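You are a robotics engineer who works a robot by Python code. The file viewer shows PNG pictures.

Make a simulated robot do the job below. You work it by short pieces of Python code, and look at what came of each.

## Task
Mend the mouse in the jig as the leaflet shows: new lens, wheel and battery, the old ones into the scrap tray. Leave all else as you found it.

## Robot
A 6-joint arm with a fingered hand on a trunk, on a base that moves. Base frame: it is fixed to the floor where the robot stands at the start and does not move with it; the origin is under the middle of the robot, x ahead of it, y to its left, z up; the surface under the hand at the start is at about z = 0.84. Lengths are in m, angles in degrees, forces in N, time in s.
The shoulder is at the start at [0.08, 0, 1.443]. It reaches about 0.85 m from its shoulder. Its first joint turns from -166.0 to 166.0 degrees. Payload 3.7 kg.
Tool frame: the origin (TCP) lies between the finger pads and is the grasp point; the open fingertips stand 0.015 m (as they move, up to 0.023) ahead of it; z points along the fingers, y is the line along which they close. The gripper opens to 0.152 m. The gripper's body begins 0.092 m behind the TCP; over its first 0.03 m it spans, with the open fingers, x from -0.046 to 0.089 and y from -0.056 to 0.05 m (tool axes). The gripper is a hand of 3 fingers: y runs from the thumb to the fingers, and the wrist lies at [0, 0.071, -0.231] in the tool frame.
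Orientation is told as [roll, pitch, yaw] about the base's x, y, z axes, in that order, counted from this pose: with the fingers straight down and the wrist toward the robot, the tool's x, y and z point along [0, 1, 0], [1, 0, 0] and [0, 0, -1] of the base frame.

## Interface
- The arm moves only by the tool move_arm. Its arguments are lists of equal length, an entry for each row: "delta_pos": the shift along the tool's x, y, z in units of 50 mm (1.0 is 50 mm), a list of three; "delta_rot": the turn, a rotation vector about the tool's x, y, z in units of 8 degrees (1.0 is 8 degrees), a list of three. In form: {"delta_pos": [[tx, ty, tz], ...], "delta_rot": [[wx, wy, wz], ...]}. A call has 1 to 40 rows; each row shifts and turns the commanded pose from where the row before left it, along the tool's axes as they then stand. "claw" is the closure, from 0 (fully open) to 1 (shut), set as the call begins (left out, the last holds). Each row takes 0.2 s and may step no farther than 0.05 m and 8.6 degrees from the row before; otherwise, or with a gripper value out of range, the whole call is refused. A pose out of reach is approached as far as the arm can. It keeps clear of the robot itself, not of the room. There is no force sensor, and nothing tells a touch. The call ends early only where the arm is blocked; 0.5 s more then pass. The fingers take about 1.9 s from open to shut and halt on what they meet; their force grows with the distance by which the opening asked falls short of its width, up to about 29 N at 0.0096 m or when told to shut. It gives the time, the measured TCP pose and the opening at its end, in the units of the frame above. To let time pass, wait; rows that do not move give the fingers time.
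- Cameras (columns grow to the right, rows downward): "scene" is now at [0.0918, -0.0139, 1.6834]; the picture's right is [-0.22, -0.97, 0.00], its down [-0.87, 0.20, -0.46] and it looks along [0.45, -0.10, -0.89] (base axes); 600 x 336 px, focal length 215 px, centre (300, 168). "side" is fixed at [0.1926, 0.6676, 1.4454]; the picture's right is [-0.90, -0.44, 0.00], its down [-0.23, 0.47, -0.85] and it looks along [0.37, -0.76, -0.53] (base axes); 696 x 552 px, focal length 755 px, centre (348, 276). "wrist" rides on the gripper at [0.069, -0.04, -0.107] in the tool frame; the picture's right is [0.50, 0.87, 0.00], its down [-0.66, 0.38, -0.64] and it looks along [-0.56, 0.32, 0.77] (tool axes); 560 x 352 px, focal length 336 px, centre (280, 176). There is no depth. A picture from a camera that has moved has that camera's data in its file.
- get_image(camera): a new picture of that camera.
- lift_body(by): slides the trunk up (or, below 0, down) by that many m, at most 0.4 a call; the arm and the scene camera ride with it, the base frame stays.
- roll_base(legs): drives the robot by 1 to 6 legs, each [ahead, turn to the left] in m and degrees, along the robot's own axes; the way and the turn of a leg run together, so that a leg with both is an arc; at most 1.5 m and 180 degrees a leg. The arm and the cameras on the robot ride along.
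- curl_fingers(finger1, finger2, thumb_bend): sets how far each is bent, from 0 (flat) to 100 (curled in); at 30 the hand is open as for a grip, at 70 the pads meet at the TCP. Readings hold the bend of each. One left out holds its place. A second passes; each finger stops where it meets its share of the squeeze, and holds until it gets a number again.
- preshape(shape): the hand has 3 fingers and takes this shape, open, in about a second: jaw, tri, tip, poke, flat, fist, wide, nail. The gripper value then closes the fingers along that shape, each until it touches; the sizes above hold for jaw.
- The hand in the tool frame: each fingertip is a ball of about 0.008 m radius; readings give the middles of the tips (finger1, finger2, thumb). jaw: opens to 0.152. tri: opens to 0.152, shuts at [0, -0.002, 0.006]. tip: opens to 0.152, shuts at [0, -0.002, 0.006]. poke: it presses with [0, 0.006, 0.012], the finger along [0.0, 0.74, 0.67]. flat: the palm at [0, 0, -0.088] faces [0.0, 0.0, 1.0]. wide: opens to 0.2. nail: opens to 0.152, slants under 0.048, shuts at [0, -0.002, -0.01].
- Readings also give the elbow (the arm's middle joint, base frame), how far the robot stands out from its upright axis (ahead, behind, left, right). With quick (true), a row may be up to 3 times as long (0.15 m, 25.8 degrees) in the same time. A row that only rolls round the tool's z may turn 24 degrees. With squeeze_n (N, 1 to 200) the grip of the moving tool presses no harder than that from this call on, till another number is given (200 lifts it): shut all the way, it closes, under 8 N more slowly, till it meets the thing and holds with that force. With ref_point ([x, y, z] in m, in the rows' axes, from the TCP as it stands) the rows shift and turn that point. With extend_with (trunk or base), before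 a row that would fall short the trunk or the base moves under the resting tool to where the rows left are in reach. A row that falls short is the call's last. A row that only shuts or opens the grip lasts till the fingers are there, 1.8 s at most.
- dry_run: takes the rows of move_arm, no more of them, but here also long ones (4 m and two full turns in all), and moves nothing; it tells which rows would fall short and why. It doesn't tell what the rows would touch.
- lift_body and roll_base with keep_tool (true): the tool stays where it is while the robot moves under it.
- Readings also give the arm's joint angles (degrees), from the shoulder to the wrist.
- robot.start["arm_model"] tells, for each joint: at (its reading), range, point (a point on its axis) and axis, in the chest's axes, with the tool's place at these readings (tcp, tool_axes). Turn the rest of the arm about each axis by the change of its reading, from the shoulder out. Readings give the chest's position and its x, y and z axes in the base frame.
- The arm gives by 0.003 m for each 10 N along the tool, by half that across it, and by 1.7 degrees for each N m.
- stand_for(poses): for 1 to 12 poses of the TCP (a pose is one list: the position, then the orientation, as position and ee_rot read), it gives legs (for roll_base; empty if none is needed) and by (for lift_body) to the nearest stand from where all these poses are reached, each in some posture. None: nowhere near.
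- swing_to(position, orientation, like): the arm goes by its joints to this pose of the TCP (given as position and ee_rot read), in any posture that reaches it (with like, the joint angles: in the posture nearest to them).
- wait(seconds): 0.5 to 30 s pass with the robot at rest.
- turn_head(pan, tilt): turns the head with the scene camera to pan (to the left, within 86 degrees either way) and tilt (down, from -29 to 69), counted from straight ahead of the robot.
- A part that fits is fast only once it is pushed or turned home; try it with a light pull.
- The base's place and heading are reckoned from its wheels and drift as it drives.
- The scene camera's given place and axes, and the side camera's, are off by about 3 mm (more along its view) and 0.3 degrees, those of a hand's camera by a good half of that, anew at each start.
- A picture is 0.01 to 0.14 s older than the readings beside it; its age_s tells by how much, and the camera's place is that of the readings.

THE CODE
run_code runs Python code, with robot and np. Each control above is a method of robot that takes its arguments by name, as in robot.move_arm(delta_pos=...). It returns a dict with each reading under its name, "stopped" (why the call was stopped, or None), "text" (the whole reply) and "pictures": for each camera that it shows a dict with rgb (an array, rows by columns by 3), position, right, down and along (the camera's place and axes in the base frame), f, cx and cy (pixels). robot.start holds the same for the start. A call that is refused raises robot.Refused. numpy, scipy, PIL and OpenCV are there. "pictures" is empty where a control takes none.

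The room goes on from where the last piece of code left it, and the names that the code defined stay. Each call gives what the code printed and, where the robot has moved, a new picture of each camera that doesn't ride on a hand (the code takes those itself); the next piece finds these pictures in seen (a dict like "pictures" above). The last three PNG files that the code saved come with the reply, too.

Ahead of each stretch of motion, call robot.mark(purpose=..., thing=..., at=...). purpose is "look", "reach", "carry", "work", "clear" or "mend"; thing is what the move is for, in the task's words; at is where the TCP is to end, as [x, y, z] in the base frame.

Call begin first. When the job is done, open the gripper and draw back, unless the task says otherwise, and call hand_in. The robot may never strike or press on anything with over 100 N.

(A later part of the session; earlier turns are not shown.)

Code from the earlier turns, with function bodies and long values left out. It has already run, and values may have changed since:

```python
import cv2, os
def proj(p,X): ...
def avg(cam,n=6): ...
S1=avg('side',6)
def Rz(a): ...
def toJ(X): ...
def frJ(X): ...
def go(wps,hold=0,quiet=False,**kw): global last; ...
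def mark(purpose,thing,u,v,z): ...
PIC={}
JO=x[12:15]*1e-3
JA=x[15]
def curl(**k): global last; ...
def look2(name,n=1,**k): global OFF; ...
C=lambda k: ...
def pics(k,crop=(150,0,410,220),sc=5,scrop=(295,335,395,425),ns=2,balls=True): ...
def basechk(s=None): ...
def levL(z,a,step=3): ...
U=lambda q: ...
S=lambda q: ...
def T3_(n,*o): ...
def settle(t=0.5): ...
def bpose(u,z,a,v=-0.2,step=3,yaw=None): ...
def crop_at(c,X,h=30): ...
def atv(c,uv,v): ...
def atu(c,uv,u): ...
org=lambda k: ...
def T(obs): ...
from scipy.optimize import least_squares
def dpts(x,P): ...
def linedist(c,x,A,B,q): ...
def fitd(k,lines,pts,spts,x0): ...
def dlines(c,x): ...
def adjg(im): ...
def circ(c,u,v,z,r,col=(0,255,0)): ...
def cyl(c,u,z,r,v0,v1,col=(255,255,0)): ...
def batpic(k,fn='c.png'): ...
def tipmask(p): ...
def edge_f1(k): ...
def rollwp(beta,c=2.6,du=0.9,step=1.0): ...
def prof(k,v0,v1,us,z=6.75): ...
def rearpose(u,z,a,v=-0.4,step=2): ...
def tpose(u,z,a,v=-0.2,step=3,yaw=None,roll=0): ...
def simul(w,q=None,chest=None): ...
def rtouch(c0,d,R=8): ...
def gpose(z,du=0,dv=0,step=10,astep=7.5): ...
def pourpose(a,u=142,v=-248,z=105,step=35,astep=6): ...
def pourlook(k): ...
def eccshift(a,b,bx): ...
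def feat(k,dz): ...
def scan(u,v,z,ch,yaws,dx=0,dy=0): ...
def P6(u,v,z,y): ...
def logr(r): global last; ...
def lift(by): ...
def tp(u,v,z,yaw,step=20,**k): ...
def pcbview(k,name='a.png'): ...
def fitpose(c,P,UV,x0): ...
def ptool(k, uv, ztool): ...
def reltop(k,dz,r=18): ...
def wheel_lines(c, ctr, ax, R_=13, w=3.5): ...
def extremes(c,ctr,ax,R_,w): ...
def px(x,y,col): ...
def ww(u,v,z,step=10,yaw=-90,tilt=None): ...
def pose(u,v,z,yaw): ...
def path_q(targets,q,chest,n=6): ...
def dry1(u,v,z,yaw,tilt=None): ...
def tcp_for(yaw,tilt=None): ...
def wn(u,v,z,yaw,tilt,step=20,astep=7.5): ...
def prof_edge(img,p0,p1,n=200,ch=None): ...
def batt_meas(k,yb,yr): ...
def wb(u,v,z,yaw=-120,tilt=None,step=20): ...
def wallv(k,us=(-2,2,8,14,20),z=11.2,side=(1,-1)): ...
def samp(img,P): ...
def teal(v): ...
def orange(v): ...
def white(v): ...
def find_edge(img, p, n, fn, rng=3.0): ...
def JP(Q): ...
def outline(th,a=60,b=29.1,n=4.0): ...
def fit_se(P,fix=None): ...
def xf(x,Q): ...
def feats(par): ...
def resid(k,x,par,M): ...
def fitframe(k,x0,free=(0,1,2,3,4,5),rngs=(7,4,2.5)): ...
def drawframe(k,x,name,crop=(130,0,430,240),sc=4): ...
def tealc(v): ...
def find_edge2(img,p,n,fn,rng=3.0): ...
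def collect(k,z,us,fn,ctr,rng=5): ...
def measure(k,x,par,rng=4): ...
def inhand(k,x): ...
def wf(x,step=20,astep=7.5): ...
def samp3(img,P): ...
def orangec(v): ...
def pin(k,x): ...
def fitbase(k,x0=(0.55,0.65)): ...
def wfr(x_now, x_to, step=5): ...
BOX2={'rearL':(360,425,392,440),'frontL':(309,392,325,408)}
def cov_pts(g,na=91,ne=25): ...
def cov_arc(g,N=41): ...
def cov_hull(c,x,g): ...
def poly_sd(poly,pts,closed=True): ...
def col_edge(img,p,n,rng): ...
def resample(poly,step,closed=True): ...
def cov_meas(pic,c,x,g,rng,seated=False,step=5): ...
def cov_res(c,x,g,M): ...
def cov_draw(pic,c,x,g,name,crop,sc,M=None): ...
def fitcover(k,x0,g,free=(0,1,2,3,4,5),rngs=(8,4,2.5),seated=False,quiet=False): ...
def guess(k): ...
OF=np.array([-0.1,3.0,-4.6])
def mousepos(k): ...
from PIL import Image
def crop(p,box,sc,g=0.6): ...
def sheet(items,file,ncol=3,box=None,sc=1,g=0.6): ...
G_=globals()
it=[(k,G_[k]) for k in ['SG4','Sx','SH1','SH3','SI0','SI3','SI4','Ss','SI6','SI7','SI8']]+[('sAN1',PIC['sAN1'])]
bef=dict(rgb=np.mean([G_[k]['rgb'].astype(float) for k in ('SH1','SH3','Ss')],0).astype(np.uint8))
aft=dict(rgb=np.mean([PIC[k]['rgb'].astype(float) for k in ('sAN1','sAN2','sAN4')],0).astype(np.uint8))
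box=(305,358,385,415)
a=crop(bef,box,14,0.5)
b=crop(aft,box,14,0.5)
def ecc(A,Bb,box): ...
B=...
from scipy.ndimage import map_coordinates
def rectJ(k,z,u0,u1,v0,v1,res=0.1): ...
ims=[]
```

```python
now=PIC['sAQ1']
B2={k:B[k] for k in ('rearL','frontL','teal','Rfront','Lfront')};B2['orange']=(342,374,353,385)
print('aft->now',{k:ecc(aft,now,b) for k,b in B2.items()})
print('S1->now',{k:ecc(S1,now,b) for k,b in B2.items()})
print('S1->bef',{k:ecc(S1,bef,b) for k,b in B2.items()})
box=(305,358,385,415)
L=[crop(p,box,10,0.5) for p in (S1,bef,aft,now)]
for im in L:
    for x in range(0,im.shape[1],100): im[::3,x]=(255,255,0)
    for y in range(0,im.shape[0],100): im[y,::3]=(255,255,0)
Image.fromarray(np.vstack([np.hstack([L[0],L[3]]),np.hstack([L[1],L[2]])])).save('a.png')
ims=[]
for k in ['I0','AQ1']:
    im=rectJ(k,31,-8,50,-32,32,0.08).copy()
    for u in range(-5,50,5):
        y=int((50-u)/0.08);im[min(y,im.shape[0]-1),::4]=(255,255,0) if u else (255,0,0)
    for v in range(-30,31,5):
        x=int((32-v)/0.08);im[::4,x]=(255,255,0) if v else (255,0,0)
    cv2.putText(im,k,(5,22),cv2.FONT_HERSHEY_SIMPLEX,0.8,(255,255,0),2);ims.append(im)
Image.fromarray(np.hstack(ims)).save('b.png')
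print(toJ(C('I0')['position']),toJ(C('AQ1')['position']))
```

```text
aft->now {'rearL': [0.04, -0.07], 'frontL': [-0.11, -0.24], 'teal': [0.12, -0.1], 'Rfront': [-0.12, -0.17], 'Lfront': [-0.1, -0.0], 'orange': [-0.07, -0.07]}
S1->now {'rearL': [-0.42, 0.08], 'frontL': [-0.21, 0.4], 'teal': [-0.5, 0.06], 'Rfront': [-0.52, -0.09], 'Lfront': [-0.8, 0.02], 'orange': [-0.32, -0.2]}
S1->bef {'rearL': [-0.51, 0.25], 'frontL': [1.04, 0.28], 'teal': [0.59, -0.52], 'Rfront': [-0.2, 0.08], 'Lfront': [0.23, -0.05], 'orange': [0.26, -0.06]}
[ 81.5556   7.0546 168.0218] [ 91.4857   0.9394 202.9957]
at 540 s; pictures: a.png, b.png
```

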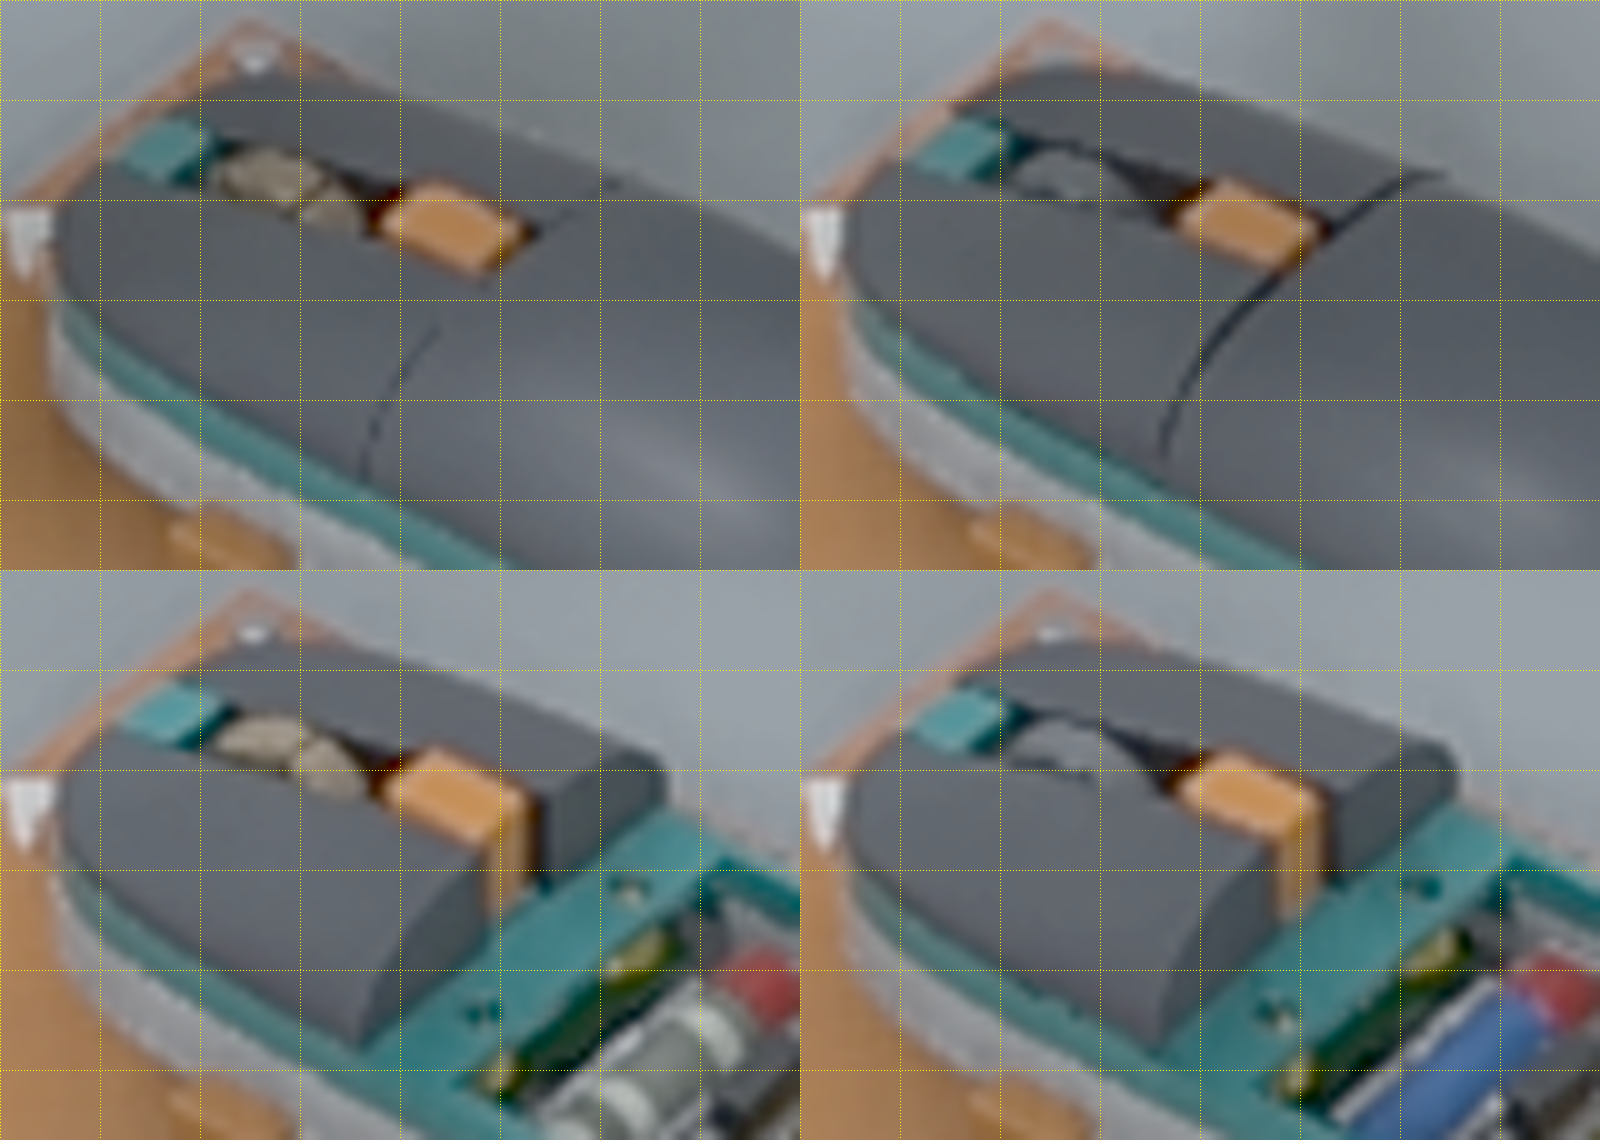

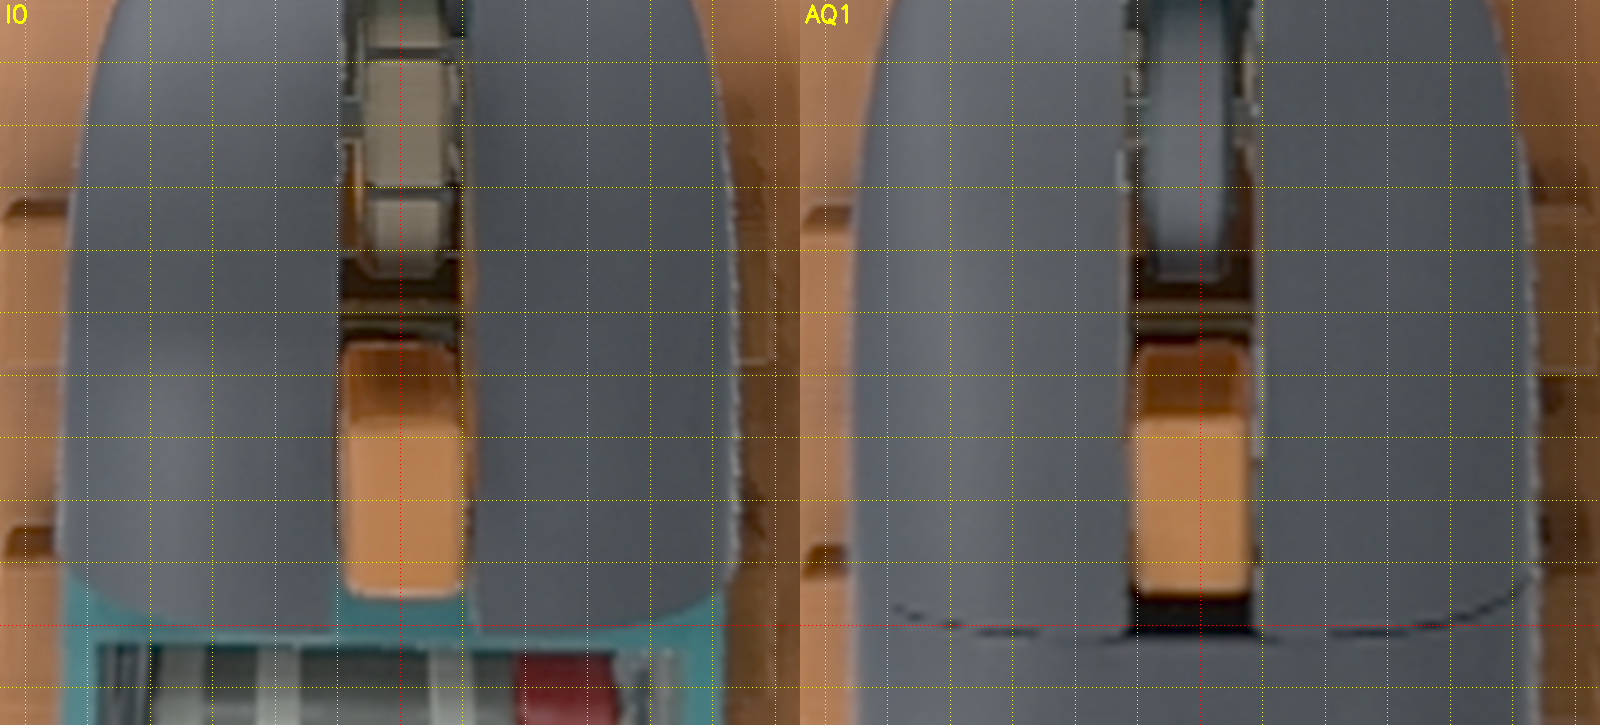

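```python
sheet([(k,PIC[k]) for k in ['J1','J2','J3','J4','J5','J6','J7','J8','K0','K1','K2','K3','K4','K5','K6','K7','K8','K9']],'c.png',3)
it=[(k,PIC[k]) for k in ['sJ1','sJ7','sJ8','sK0','sK1','sK2','sK3','sK4','sK5','sK6','sK8','sK9']]
sheet(it,'a.png',3,box=(298,325,448,445),sc=3.6)
s=avg('side',16)
Image.fromarray(crop(s,(20,330,180,475),8,0.8)).save('b.png')
```

```text
at 540 s; pictures: a.png, b.png
```

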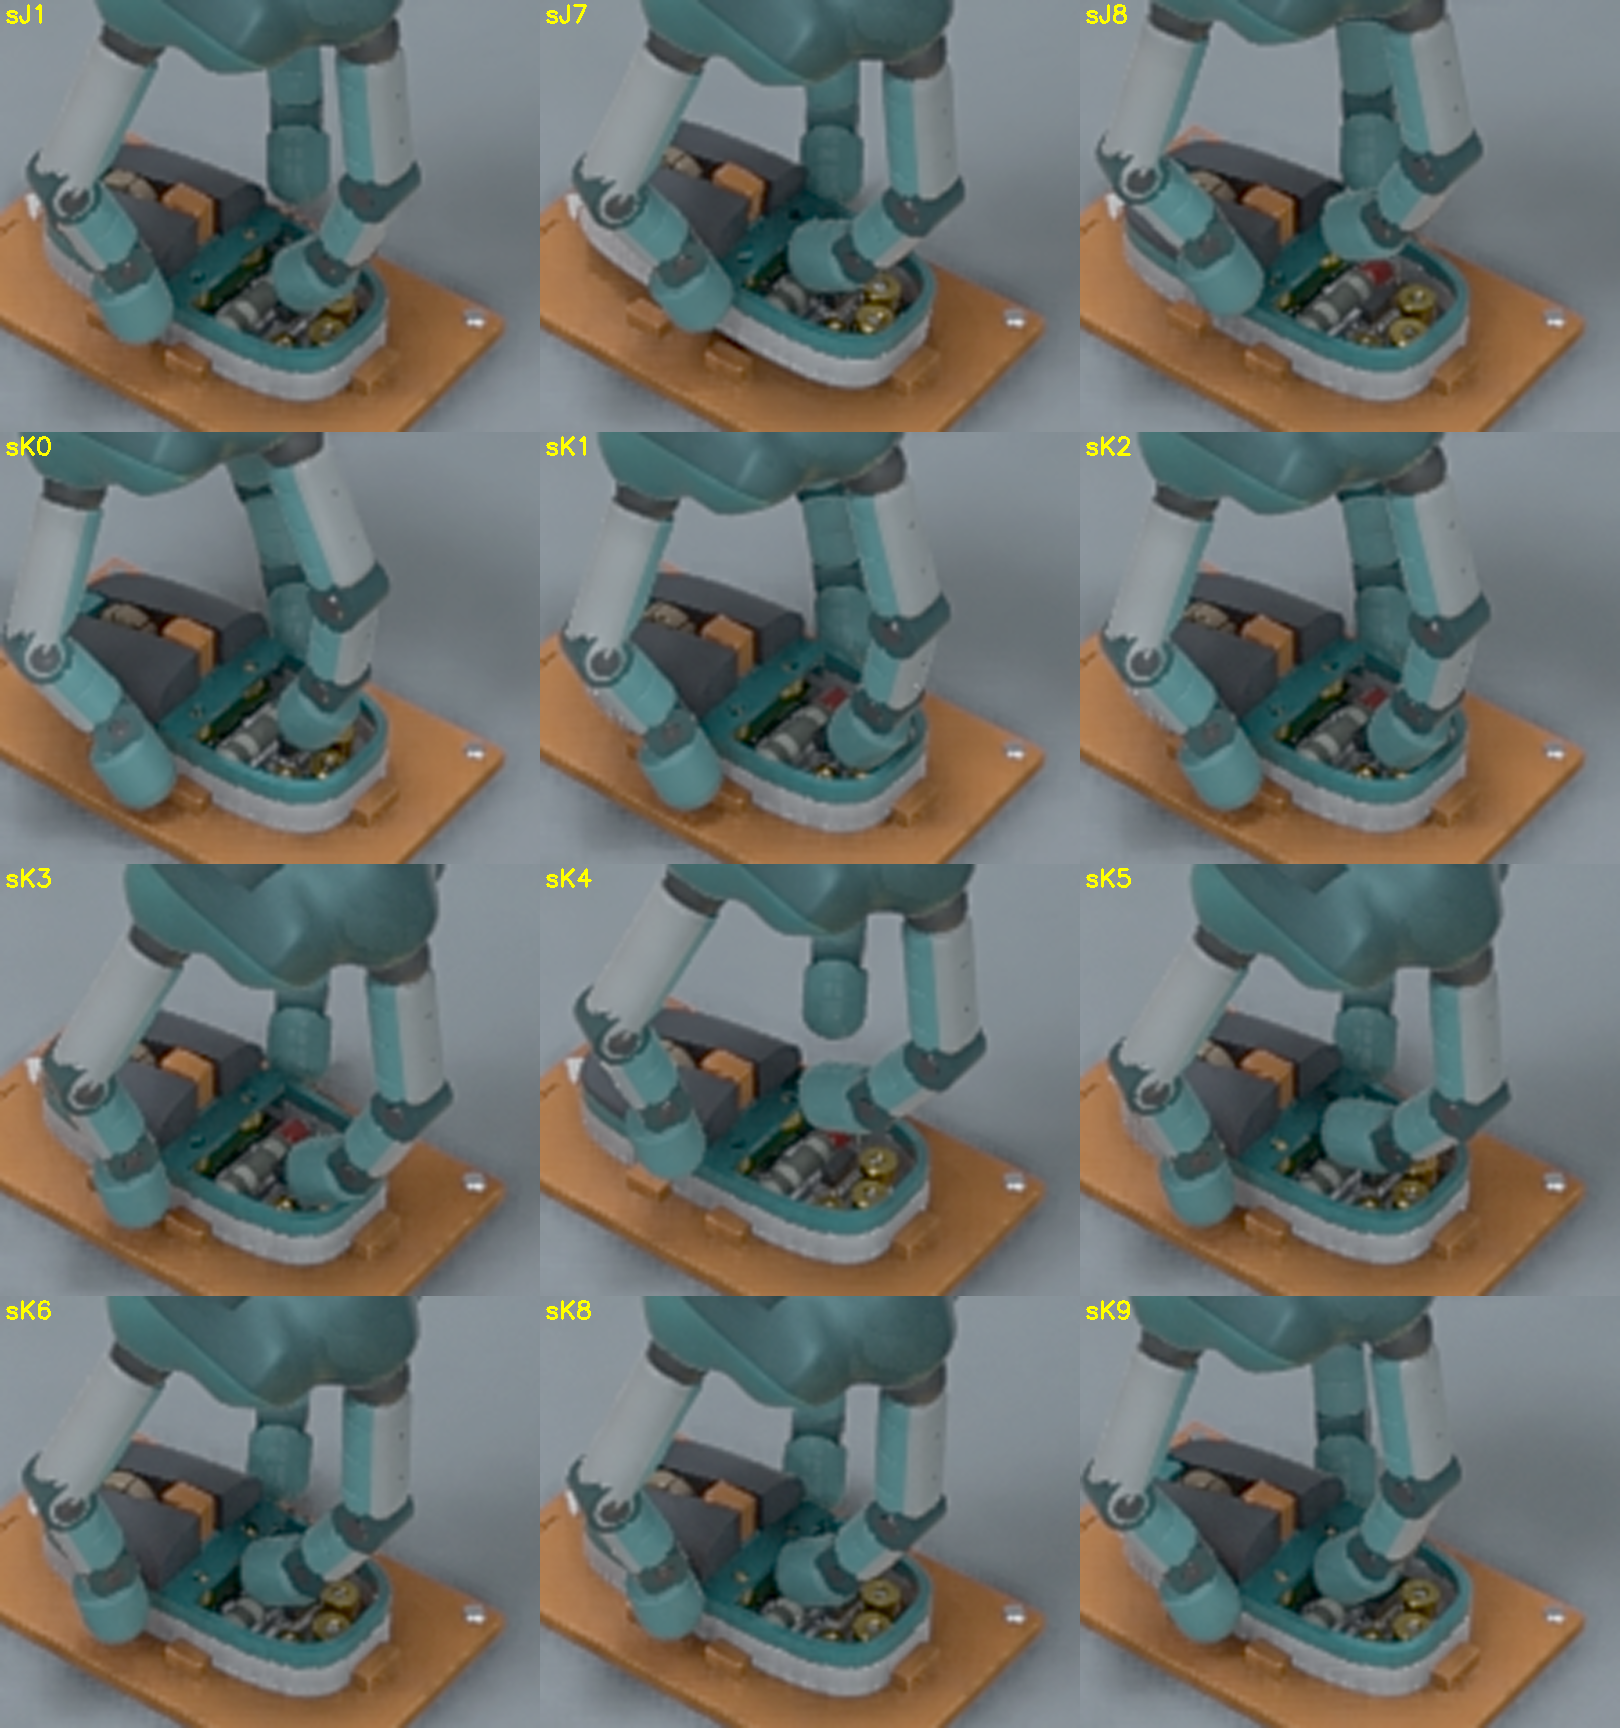

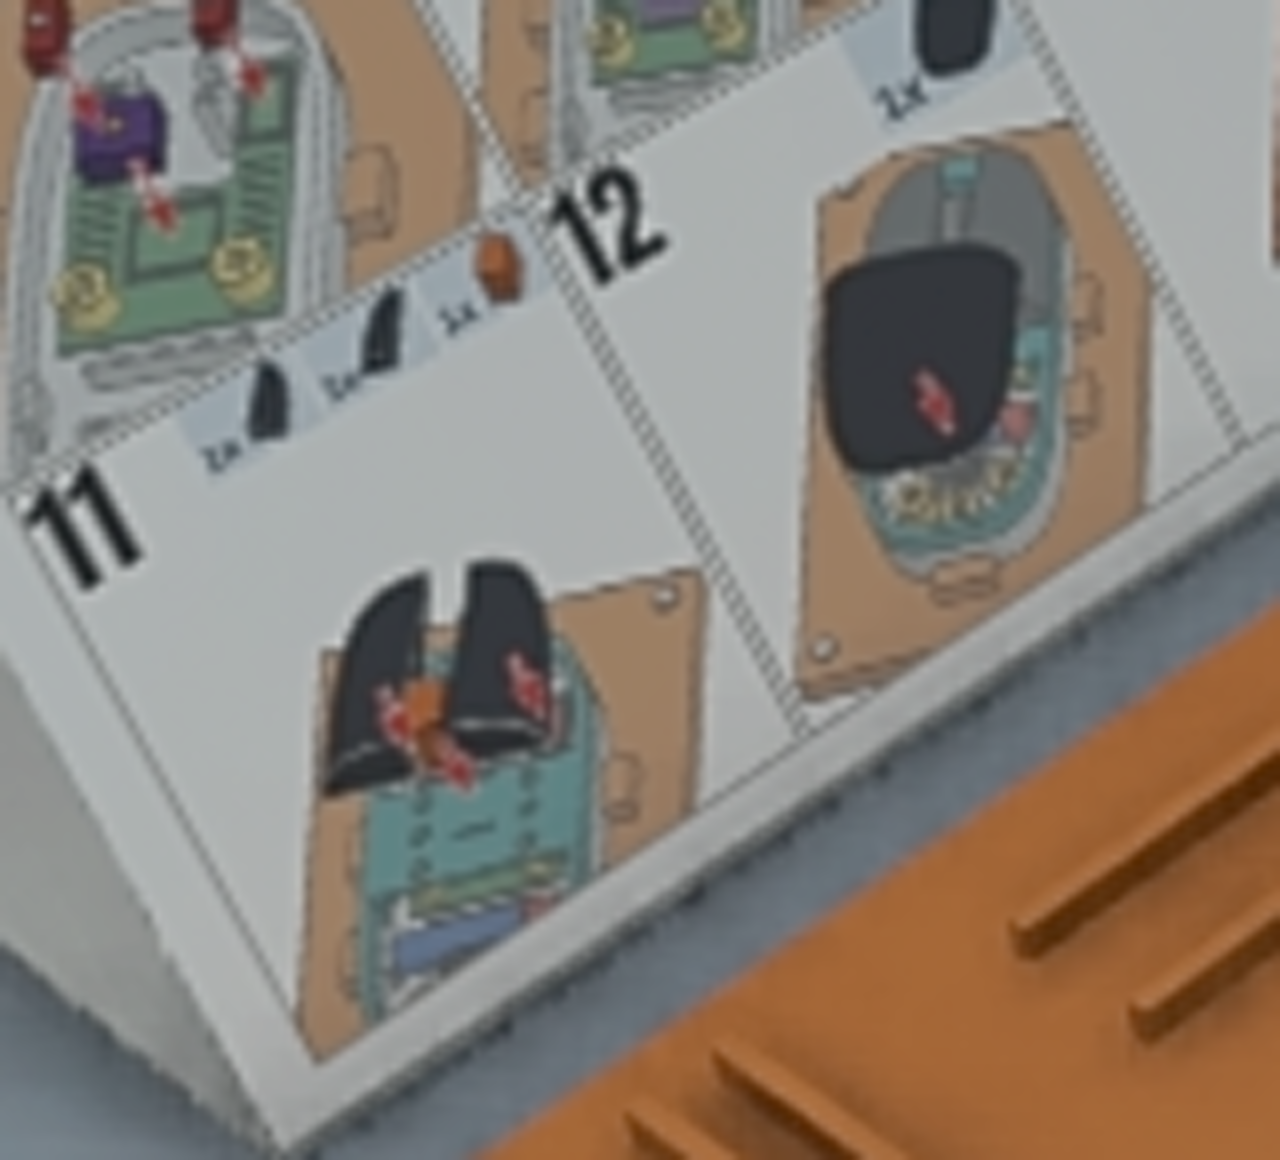

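```python
sheet([(k,PIC[k]) for k in ['J1','J4','J7','J8','K0','K2','K4','K6','K8','K9','L0','L1','L2','L3','L4','L5','L6','L7','M0','M1','M2','M3','M4','M5']],'a.png',4,box=(170,0,390,150),sc=2)
it=[(k,PIC[k]) for k in ['sL0','sL1','sL2','sL5','sL6','sL7','sM0','sM1','sM3','sM5','sN0','sN1']]
sheet(it,'b.png',3,box=(298,305,468,445),sc=3.2)
```

```text
at 540 s; pictures: a.png, b.png
```

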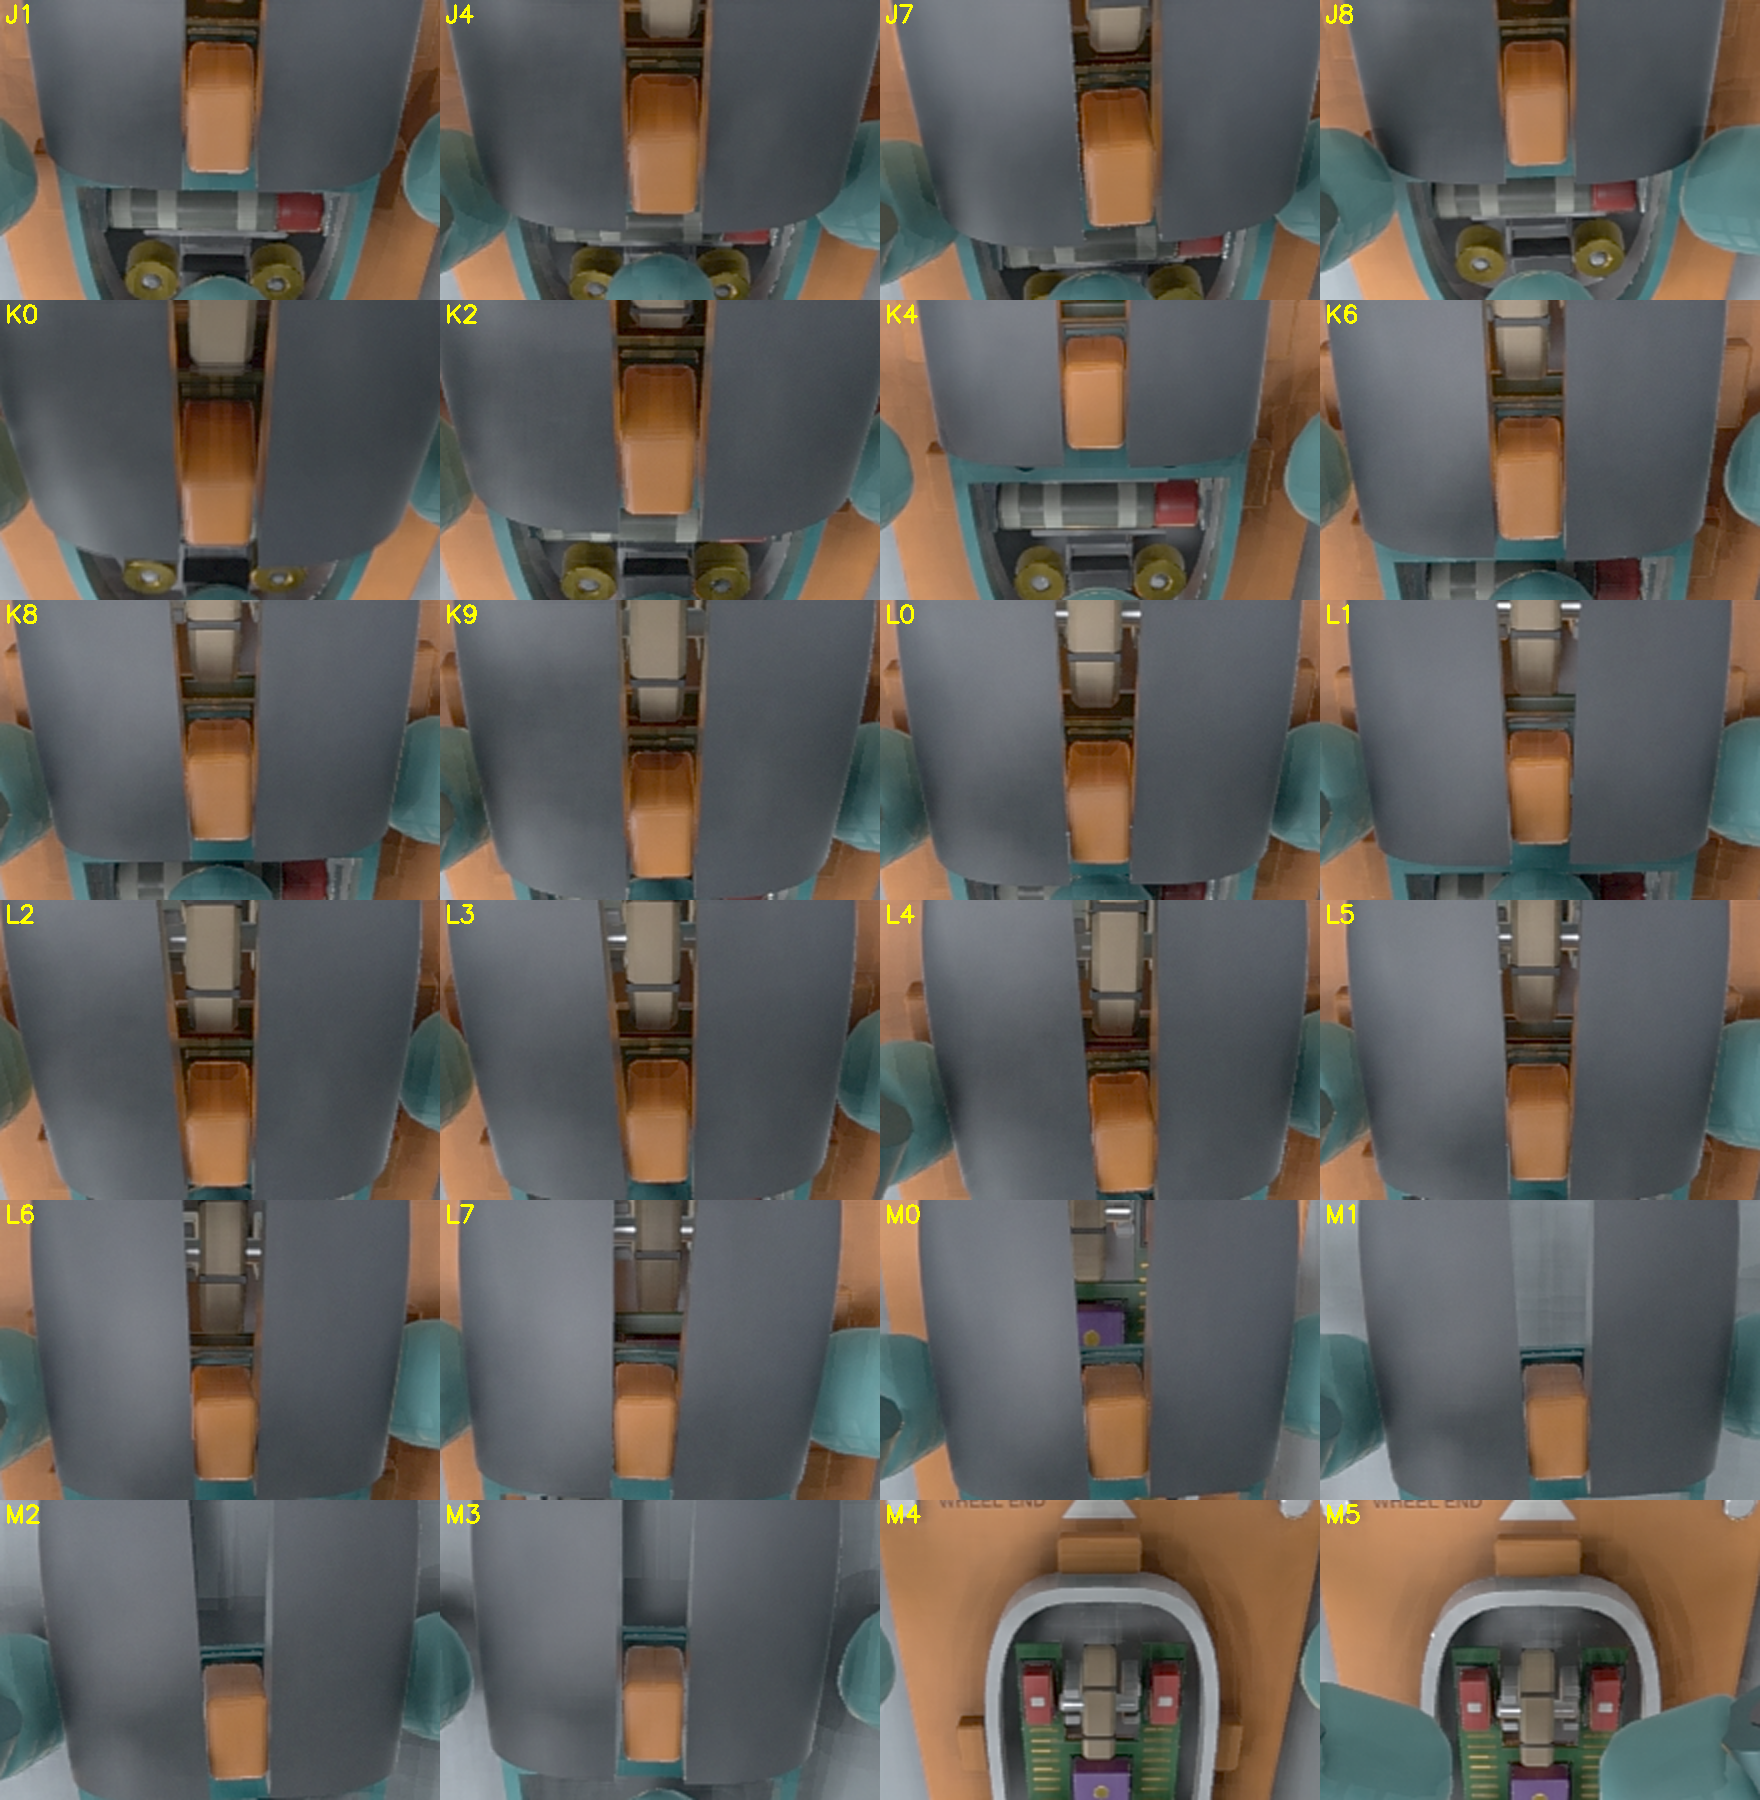

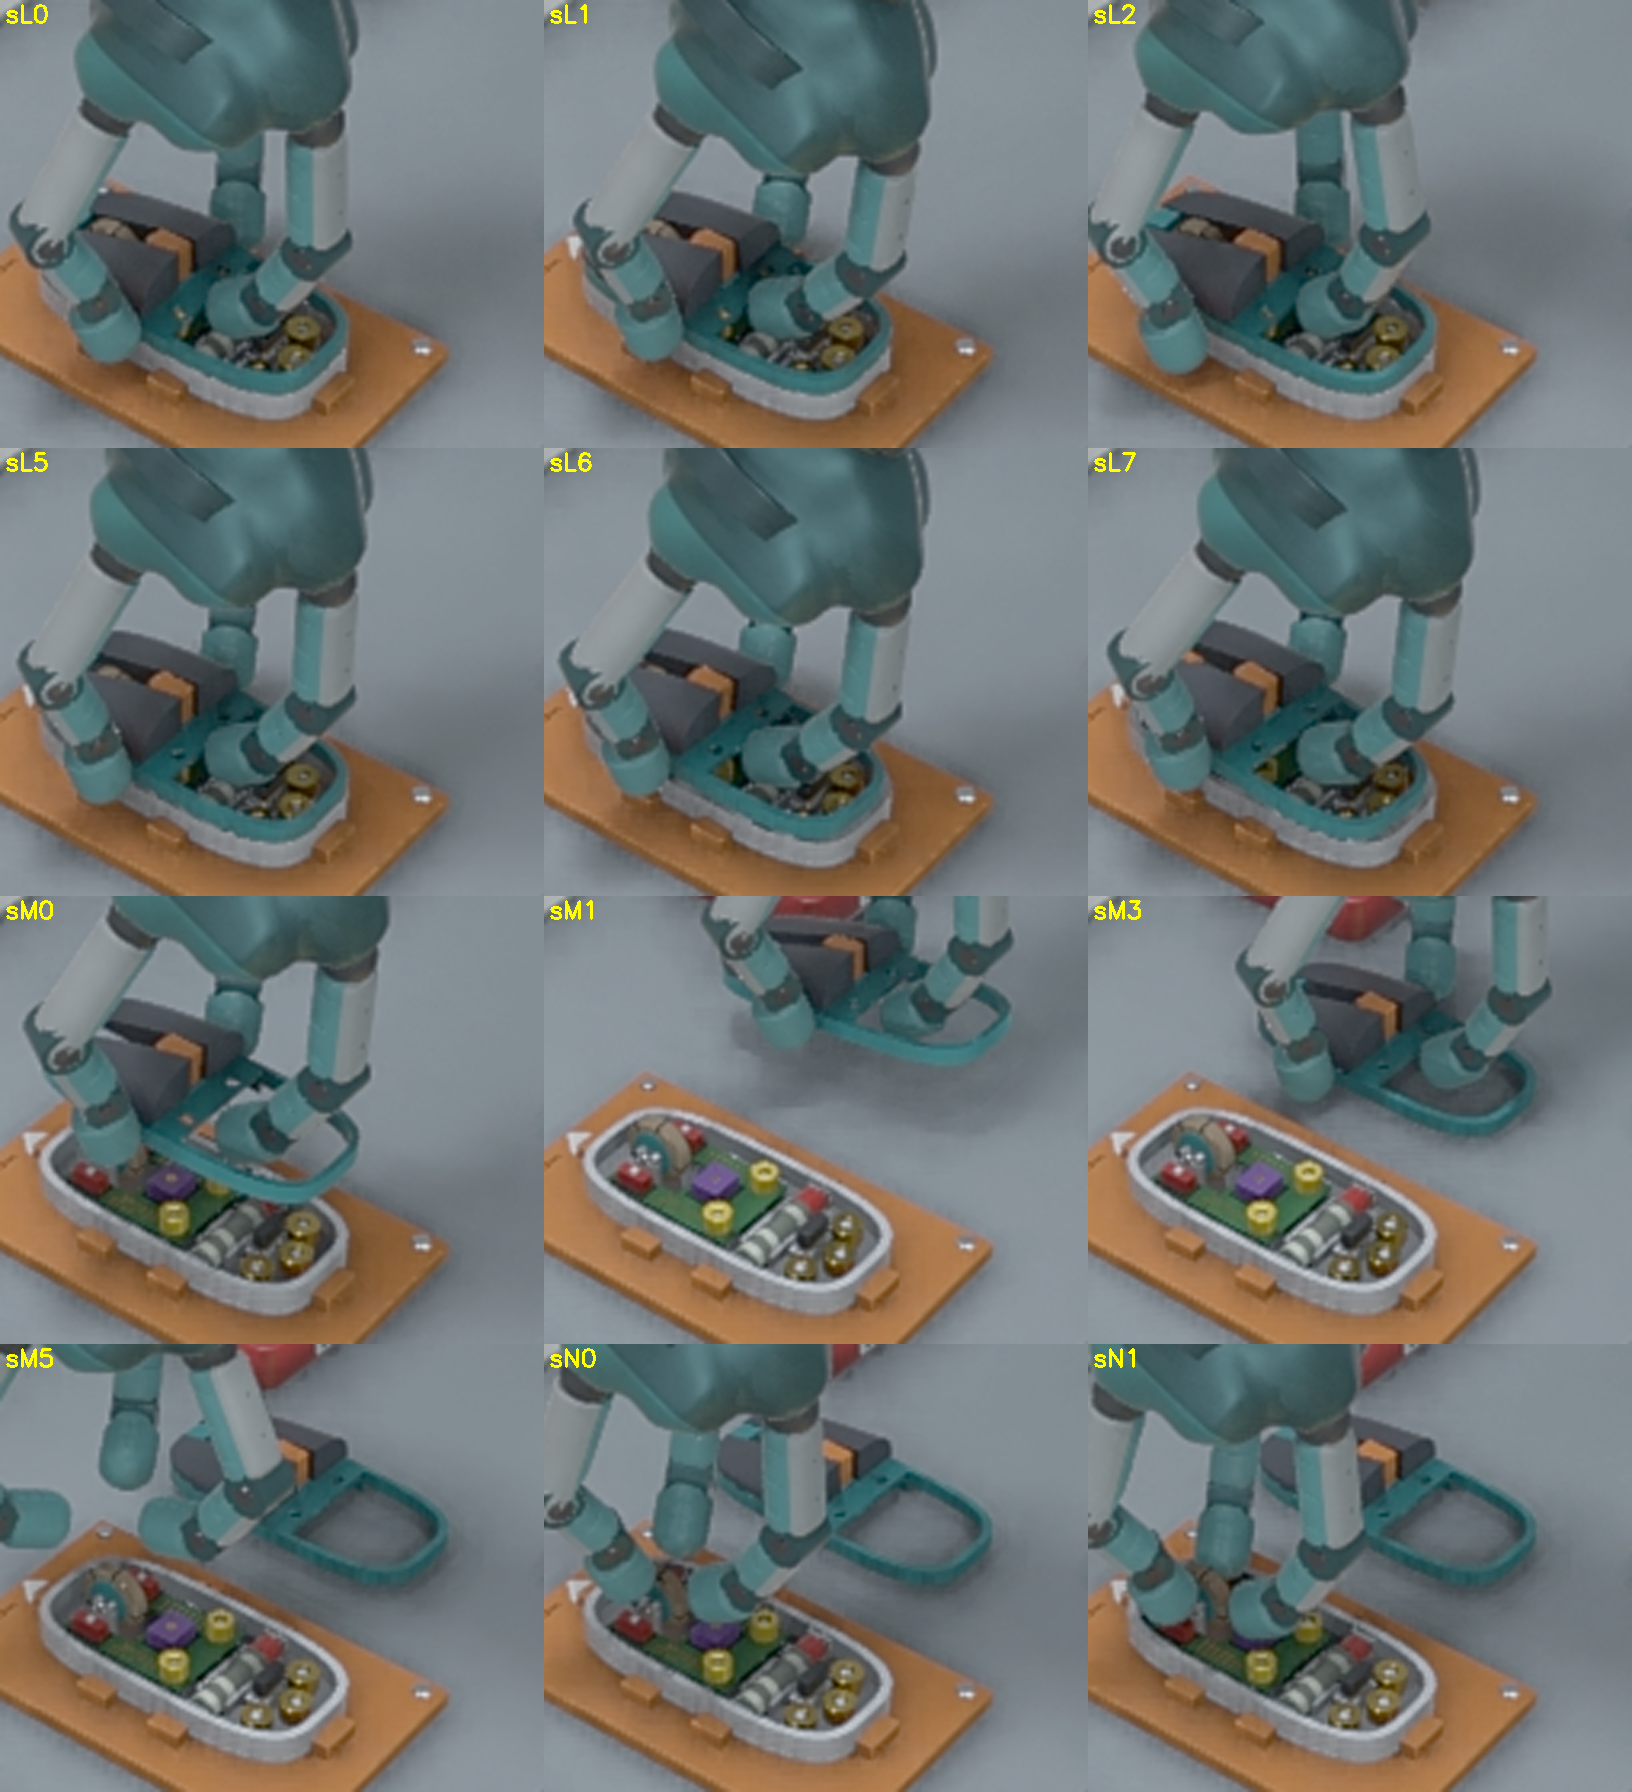

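```python
b0=dict(rgb=np.mean([PIC[k]['rgb'].astype(float) for k in ('sM1','sM3')],0).astype(np.uint8))
b1=dict(rgb=np.mean([PIC[k]['rgb'].astype(float) for k in ('sAM0','sAM1','sAM2','sAM3')],0).astype(np.uint8))
box=(305,365,415,440)
L=[crop(p,box,11,0.6) for p in (b0,b1)]
for im in L:
    for x in range(0,im.shape[1],110): im[::3,x]=(255,255,0)
    for y in range(0,im.shape[0],110): im[y,::3]=(255,255,0)
Image.fromarray(np.vstack(L)).save('a.png')
```

```text
at 540 s; pictures: a.png
```

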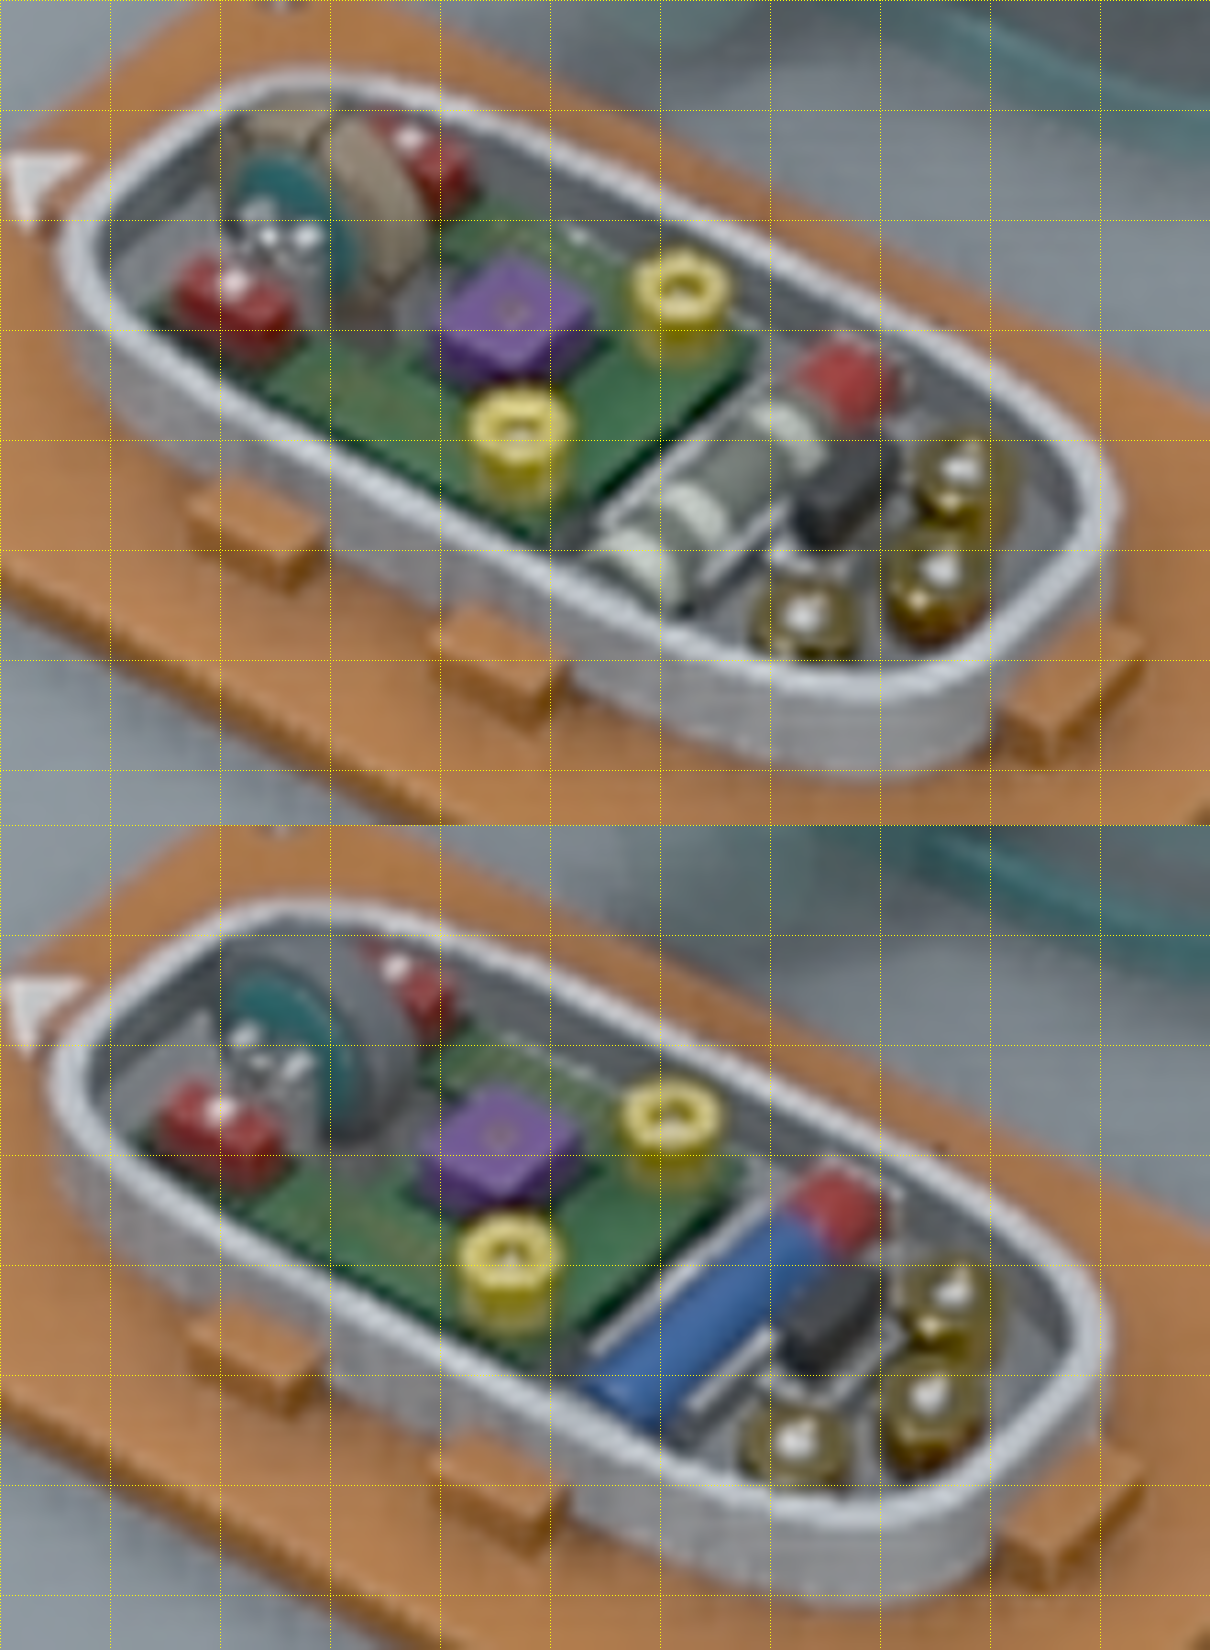

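```python
def bx(x0,y0,x1,y1): return (305+x0//11,365+y0//11,305+x1//11,365+y1//11)
BB={'rimF':bx(60,60,330,300),'rimRear':bx(950,480,1130,720),'rimFL':bx(50,190,150,400),'rimFR':bx(250,55,460,110),'redL':bx(160,240,310,380),'redR':bx(395,110,490,225),'purple':bx(420,245,610,385),'nutL':bx(455,380,585,510),'nutR':bx(620,240,745,370),'dongle':bx(800,450,900,560),'wL':bx(745,570,865,660),'wM':bx(885,530,1000,650),'wR':bx(910,425,1020,530),'batred':bx(800,335,900,430)}
for k,b in BB.items(): print(k,ecc(b0,b1,b))
```

```text
rimF [-0.92, 0.23]
rimRear [-0.75, 0.18]
rimFL [-0.96, 0.25]
rimFR [-0.69, 0.26]
redL [-1.13, 0.16]
redR [-1.1, 0.2]
purple [-1.17, 0.23]
nutL [-0.98, 0.18]
nutR [-0.96, 0.18]
dongle [-1.34, 0.05]
wL [-0.79, 0.17]
wM [-0.87, 0.29]
wR [-0.96, -0.1]
batred [-0.67, -0.07]
at 540 s; pictures: none, as the robot has not moved
```

```python
mark('mend','mouse buttons',3.5,0.5,54)
r=curl(finger1=65,thumb_bend=65)
OF[:]=(0.4,2.9,-4.4)
r=go([tp(3.5,0.5,55,-120,step=17)],hold=1,squeeze_n=200)
look2('AR0',2)
pics('AR0',crop=(130,0,430,280),sc=4,scrop=(295,310,435,440),balls=True)
```

```text
t 541.0 stop None | cmdJ [ 15.   -1.5 104. ] measJ [16.6  1.  99.9] rot err [ 0.1 -0.2 -0.1] 
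  grip 0.0963 fingers bend [39.0, 29.0, 33.0] tip r [65.2 84.4 62. ] tip z [12.1  5.7 12. ] 
  q [-0.6, 18.5, 0.0, 111.5, 28.8, -99.0, 145.0] chest [-0.0001, 0.0003, 1.3523]
t 542.0 stop None | cmdJ [ 3.1 -2.4 59.4] measJ [ 4.1 -0.8 54.6] rot err [ 0.2 -0.1 -0.1] 
  grip 0.0163 fingers bend [65.0, 29.0, 65.0] tip r [18.9 84.4 17.8] tip z [6.2 5.7 6.5] 
  q [-0.8, 13.3, 0.0, 108.3, 28.3, -91.6, 141.2] chest [-0.0002, 0.0004, 1.3523]
AR0 cmd [ 3.1 -2.4 59.4] true [ 3.7   0.35 54.49] true-cmd [ 0.6   2.75 -4.91] rot [-0.   -0.01 -0.06] n 2 63 rms 0.5
[[13.2, -16.0, 48.3], [-80.7, 1.1, 48.8], [12.9, 15.6, 48.0]]
[[13.2, -16.0, 48.3], [-80.7, 1.1, 48.8], [12.9, 15.6, 48.0]]
at 542 s; pictures: scene, side, a.png, b.png
```

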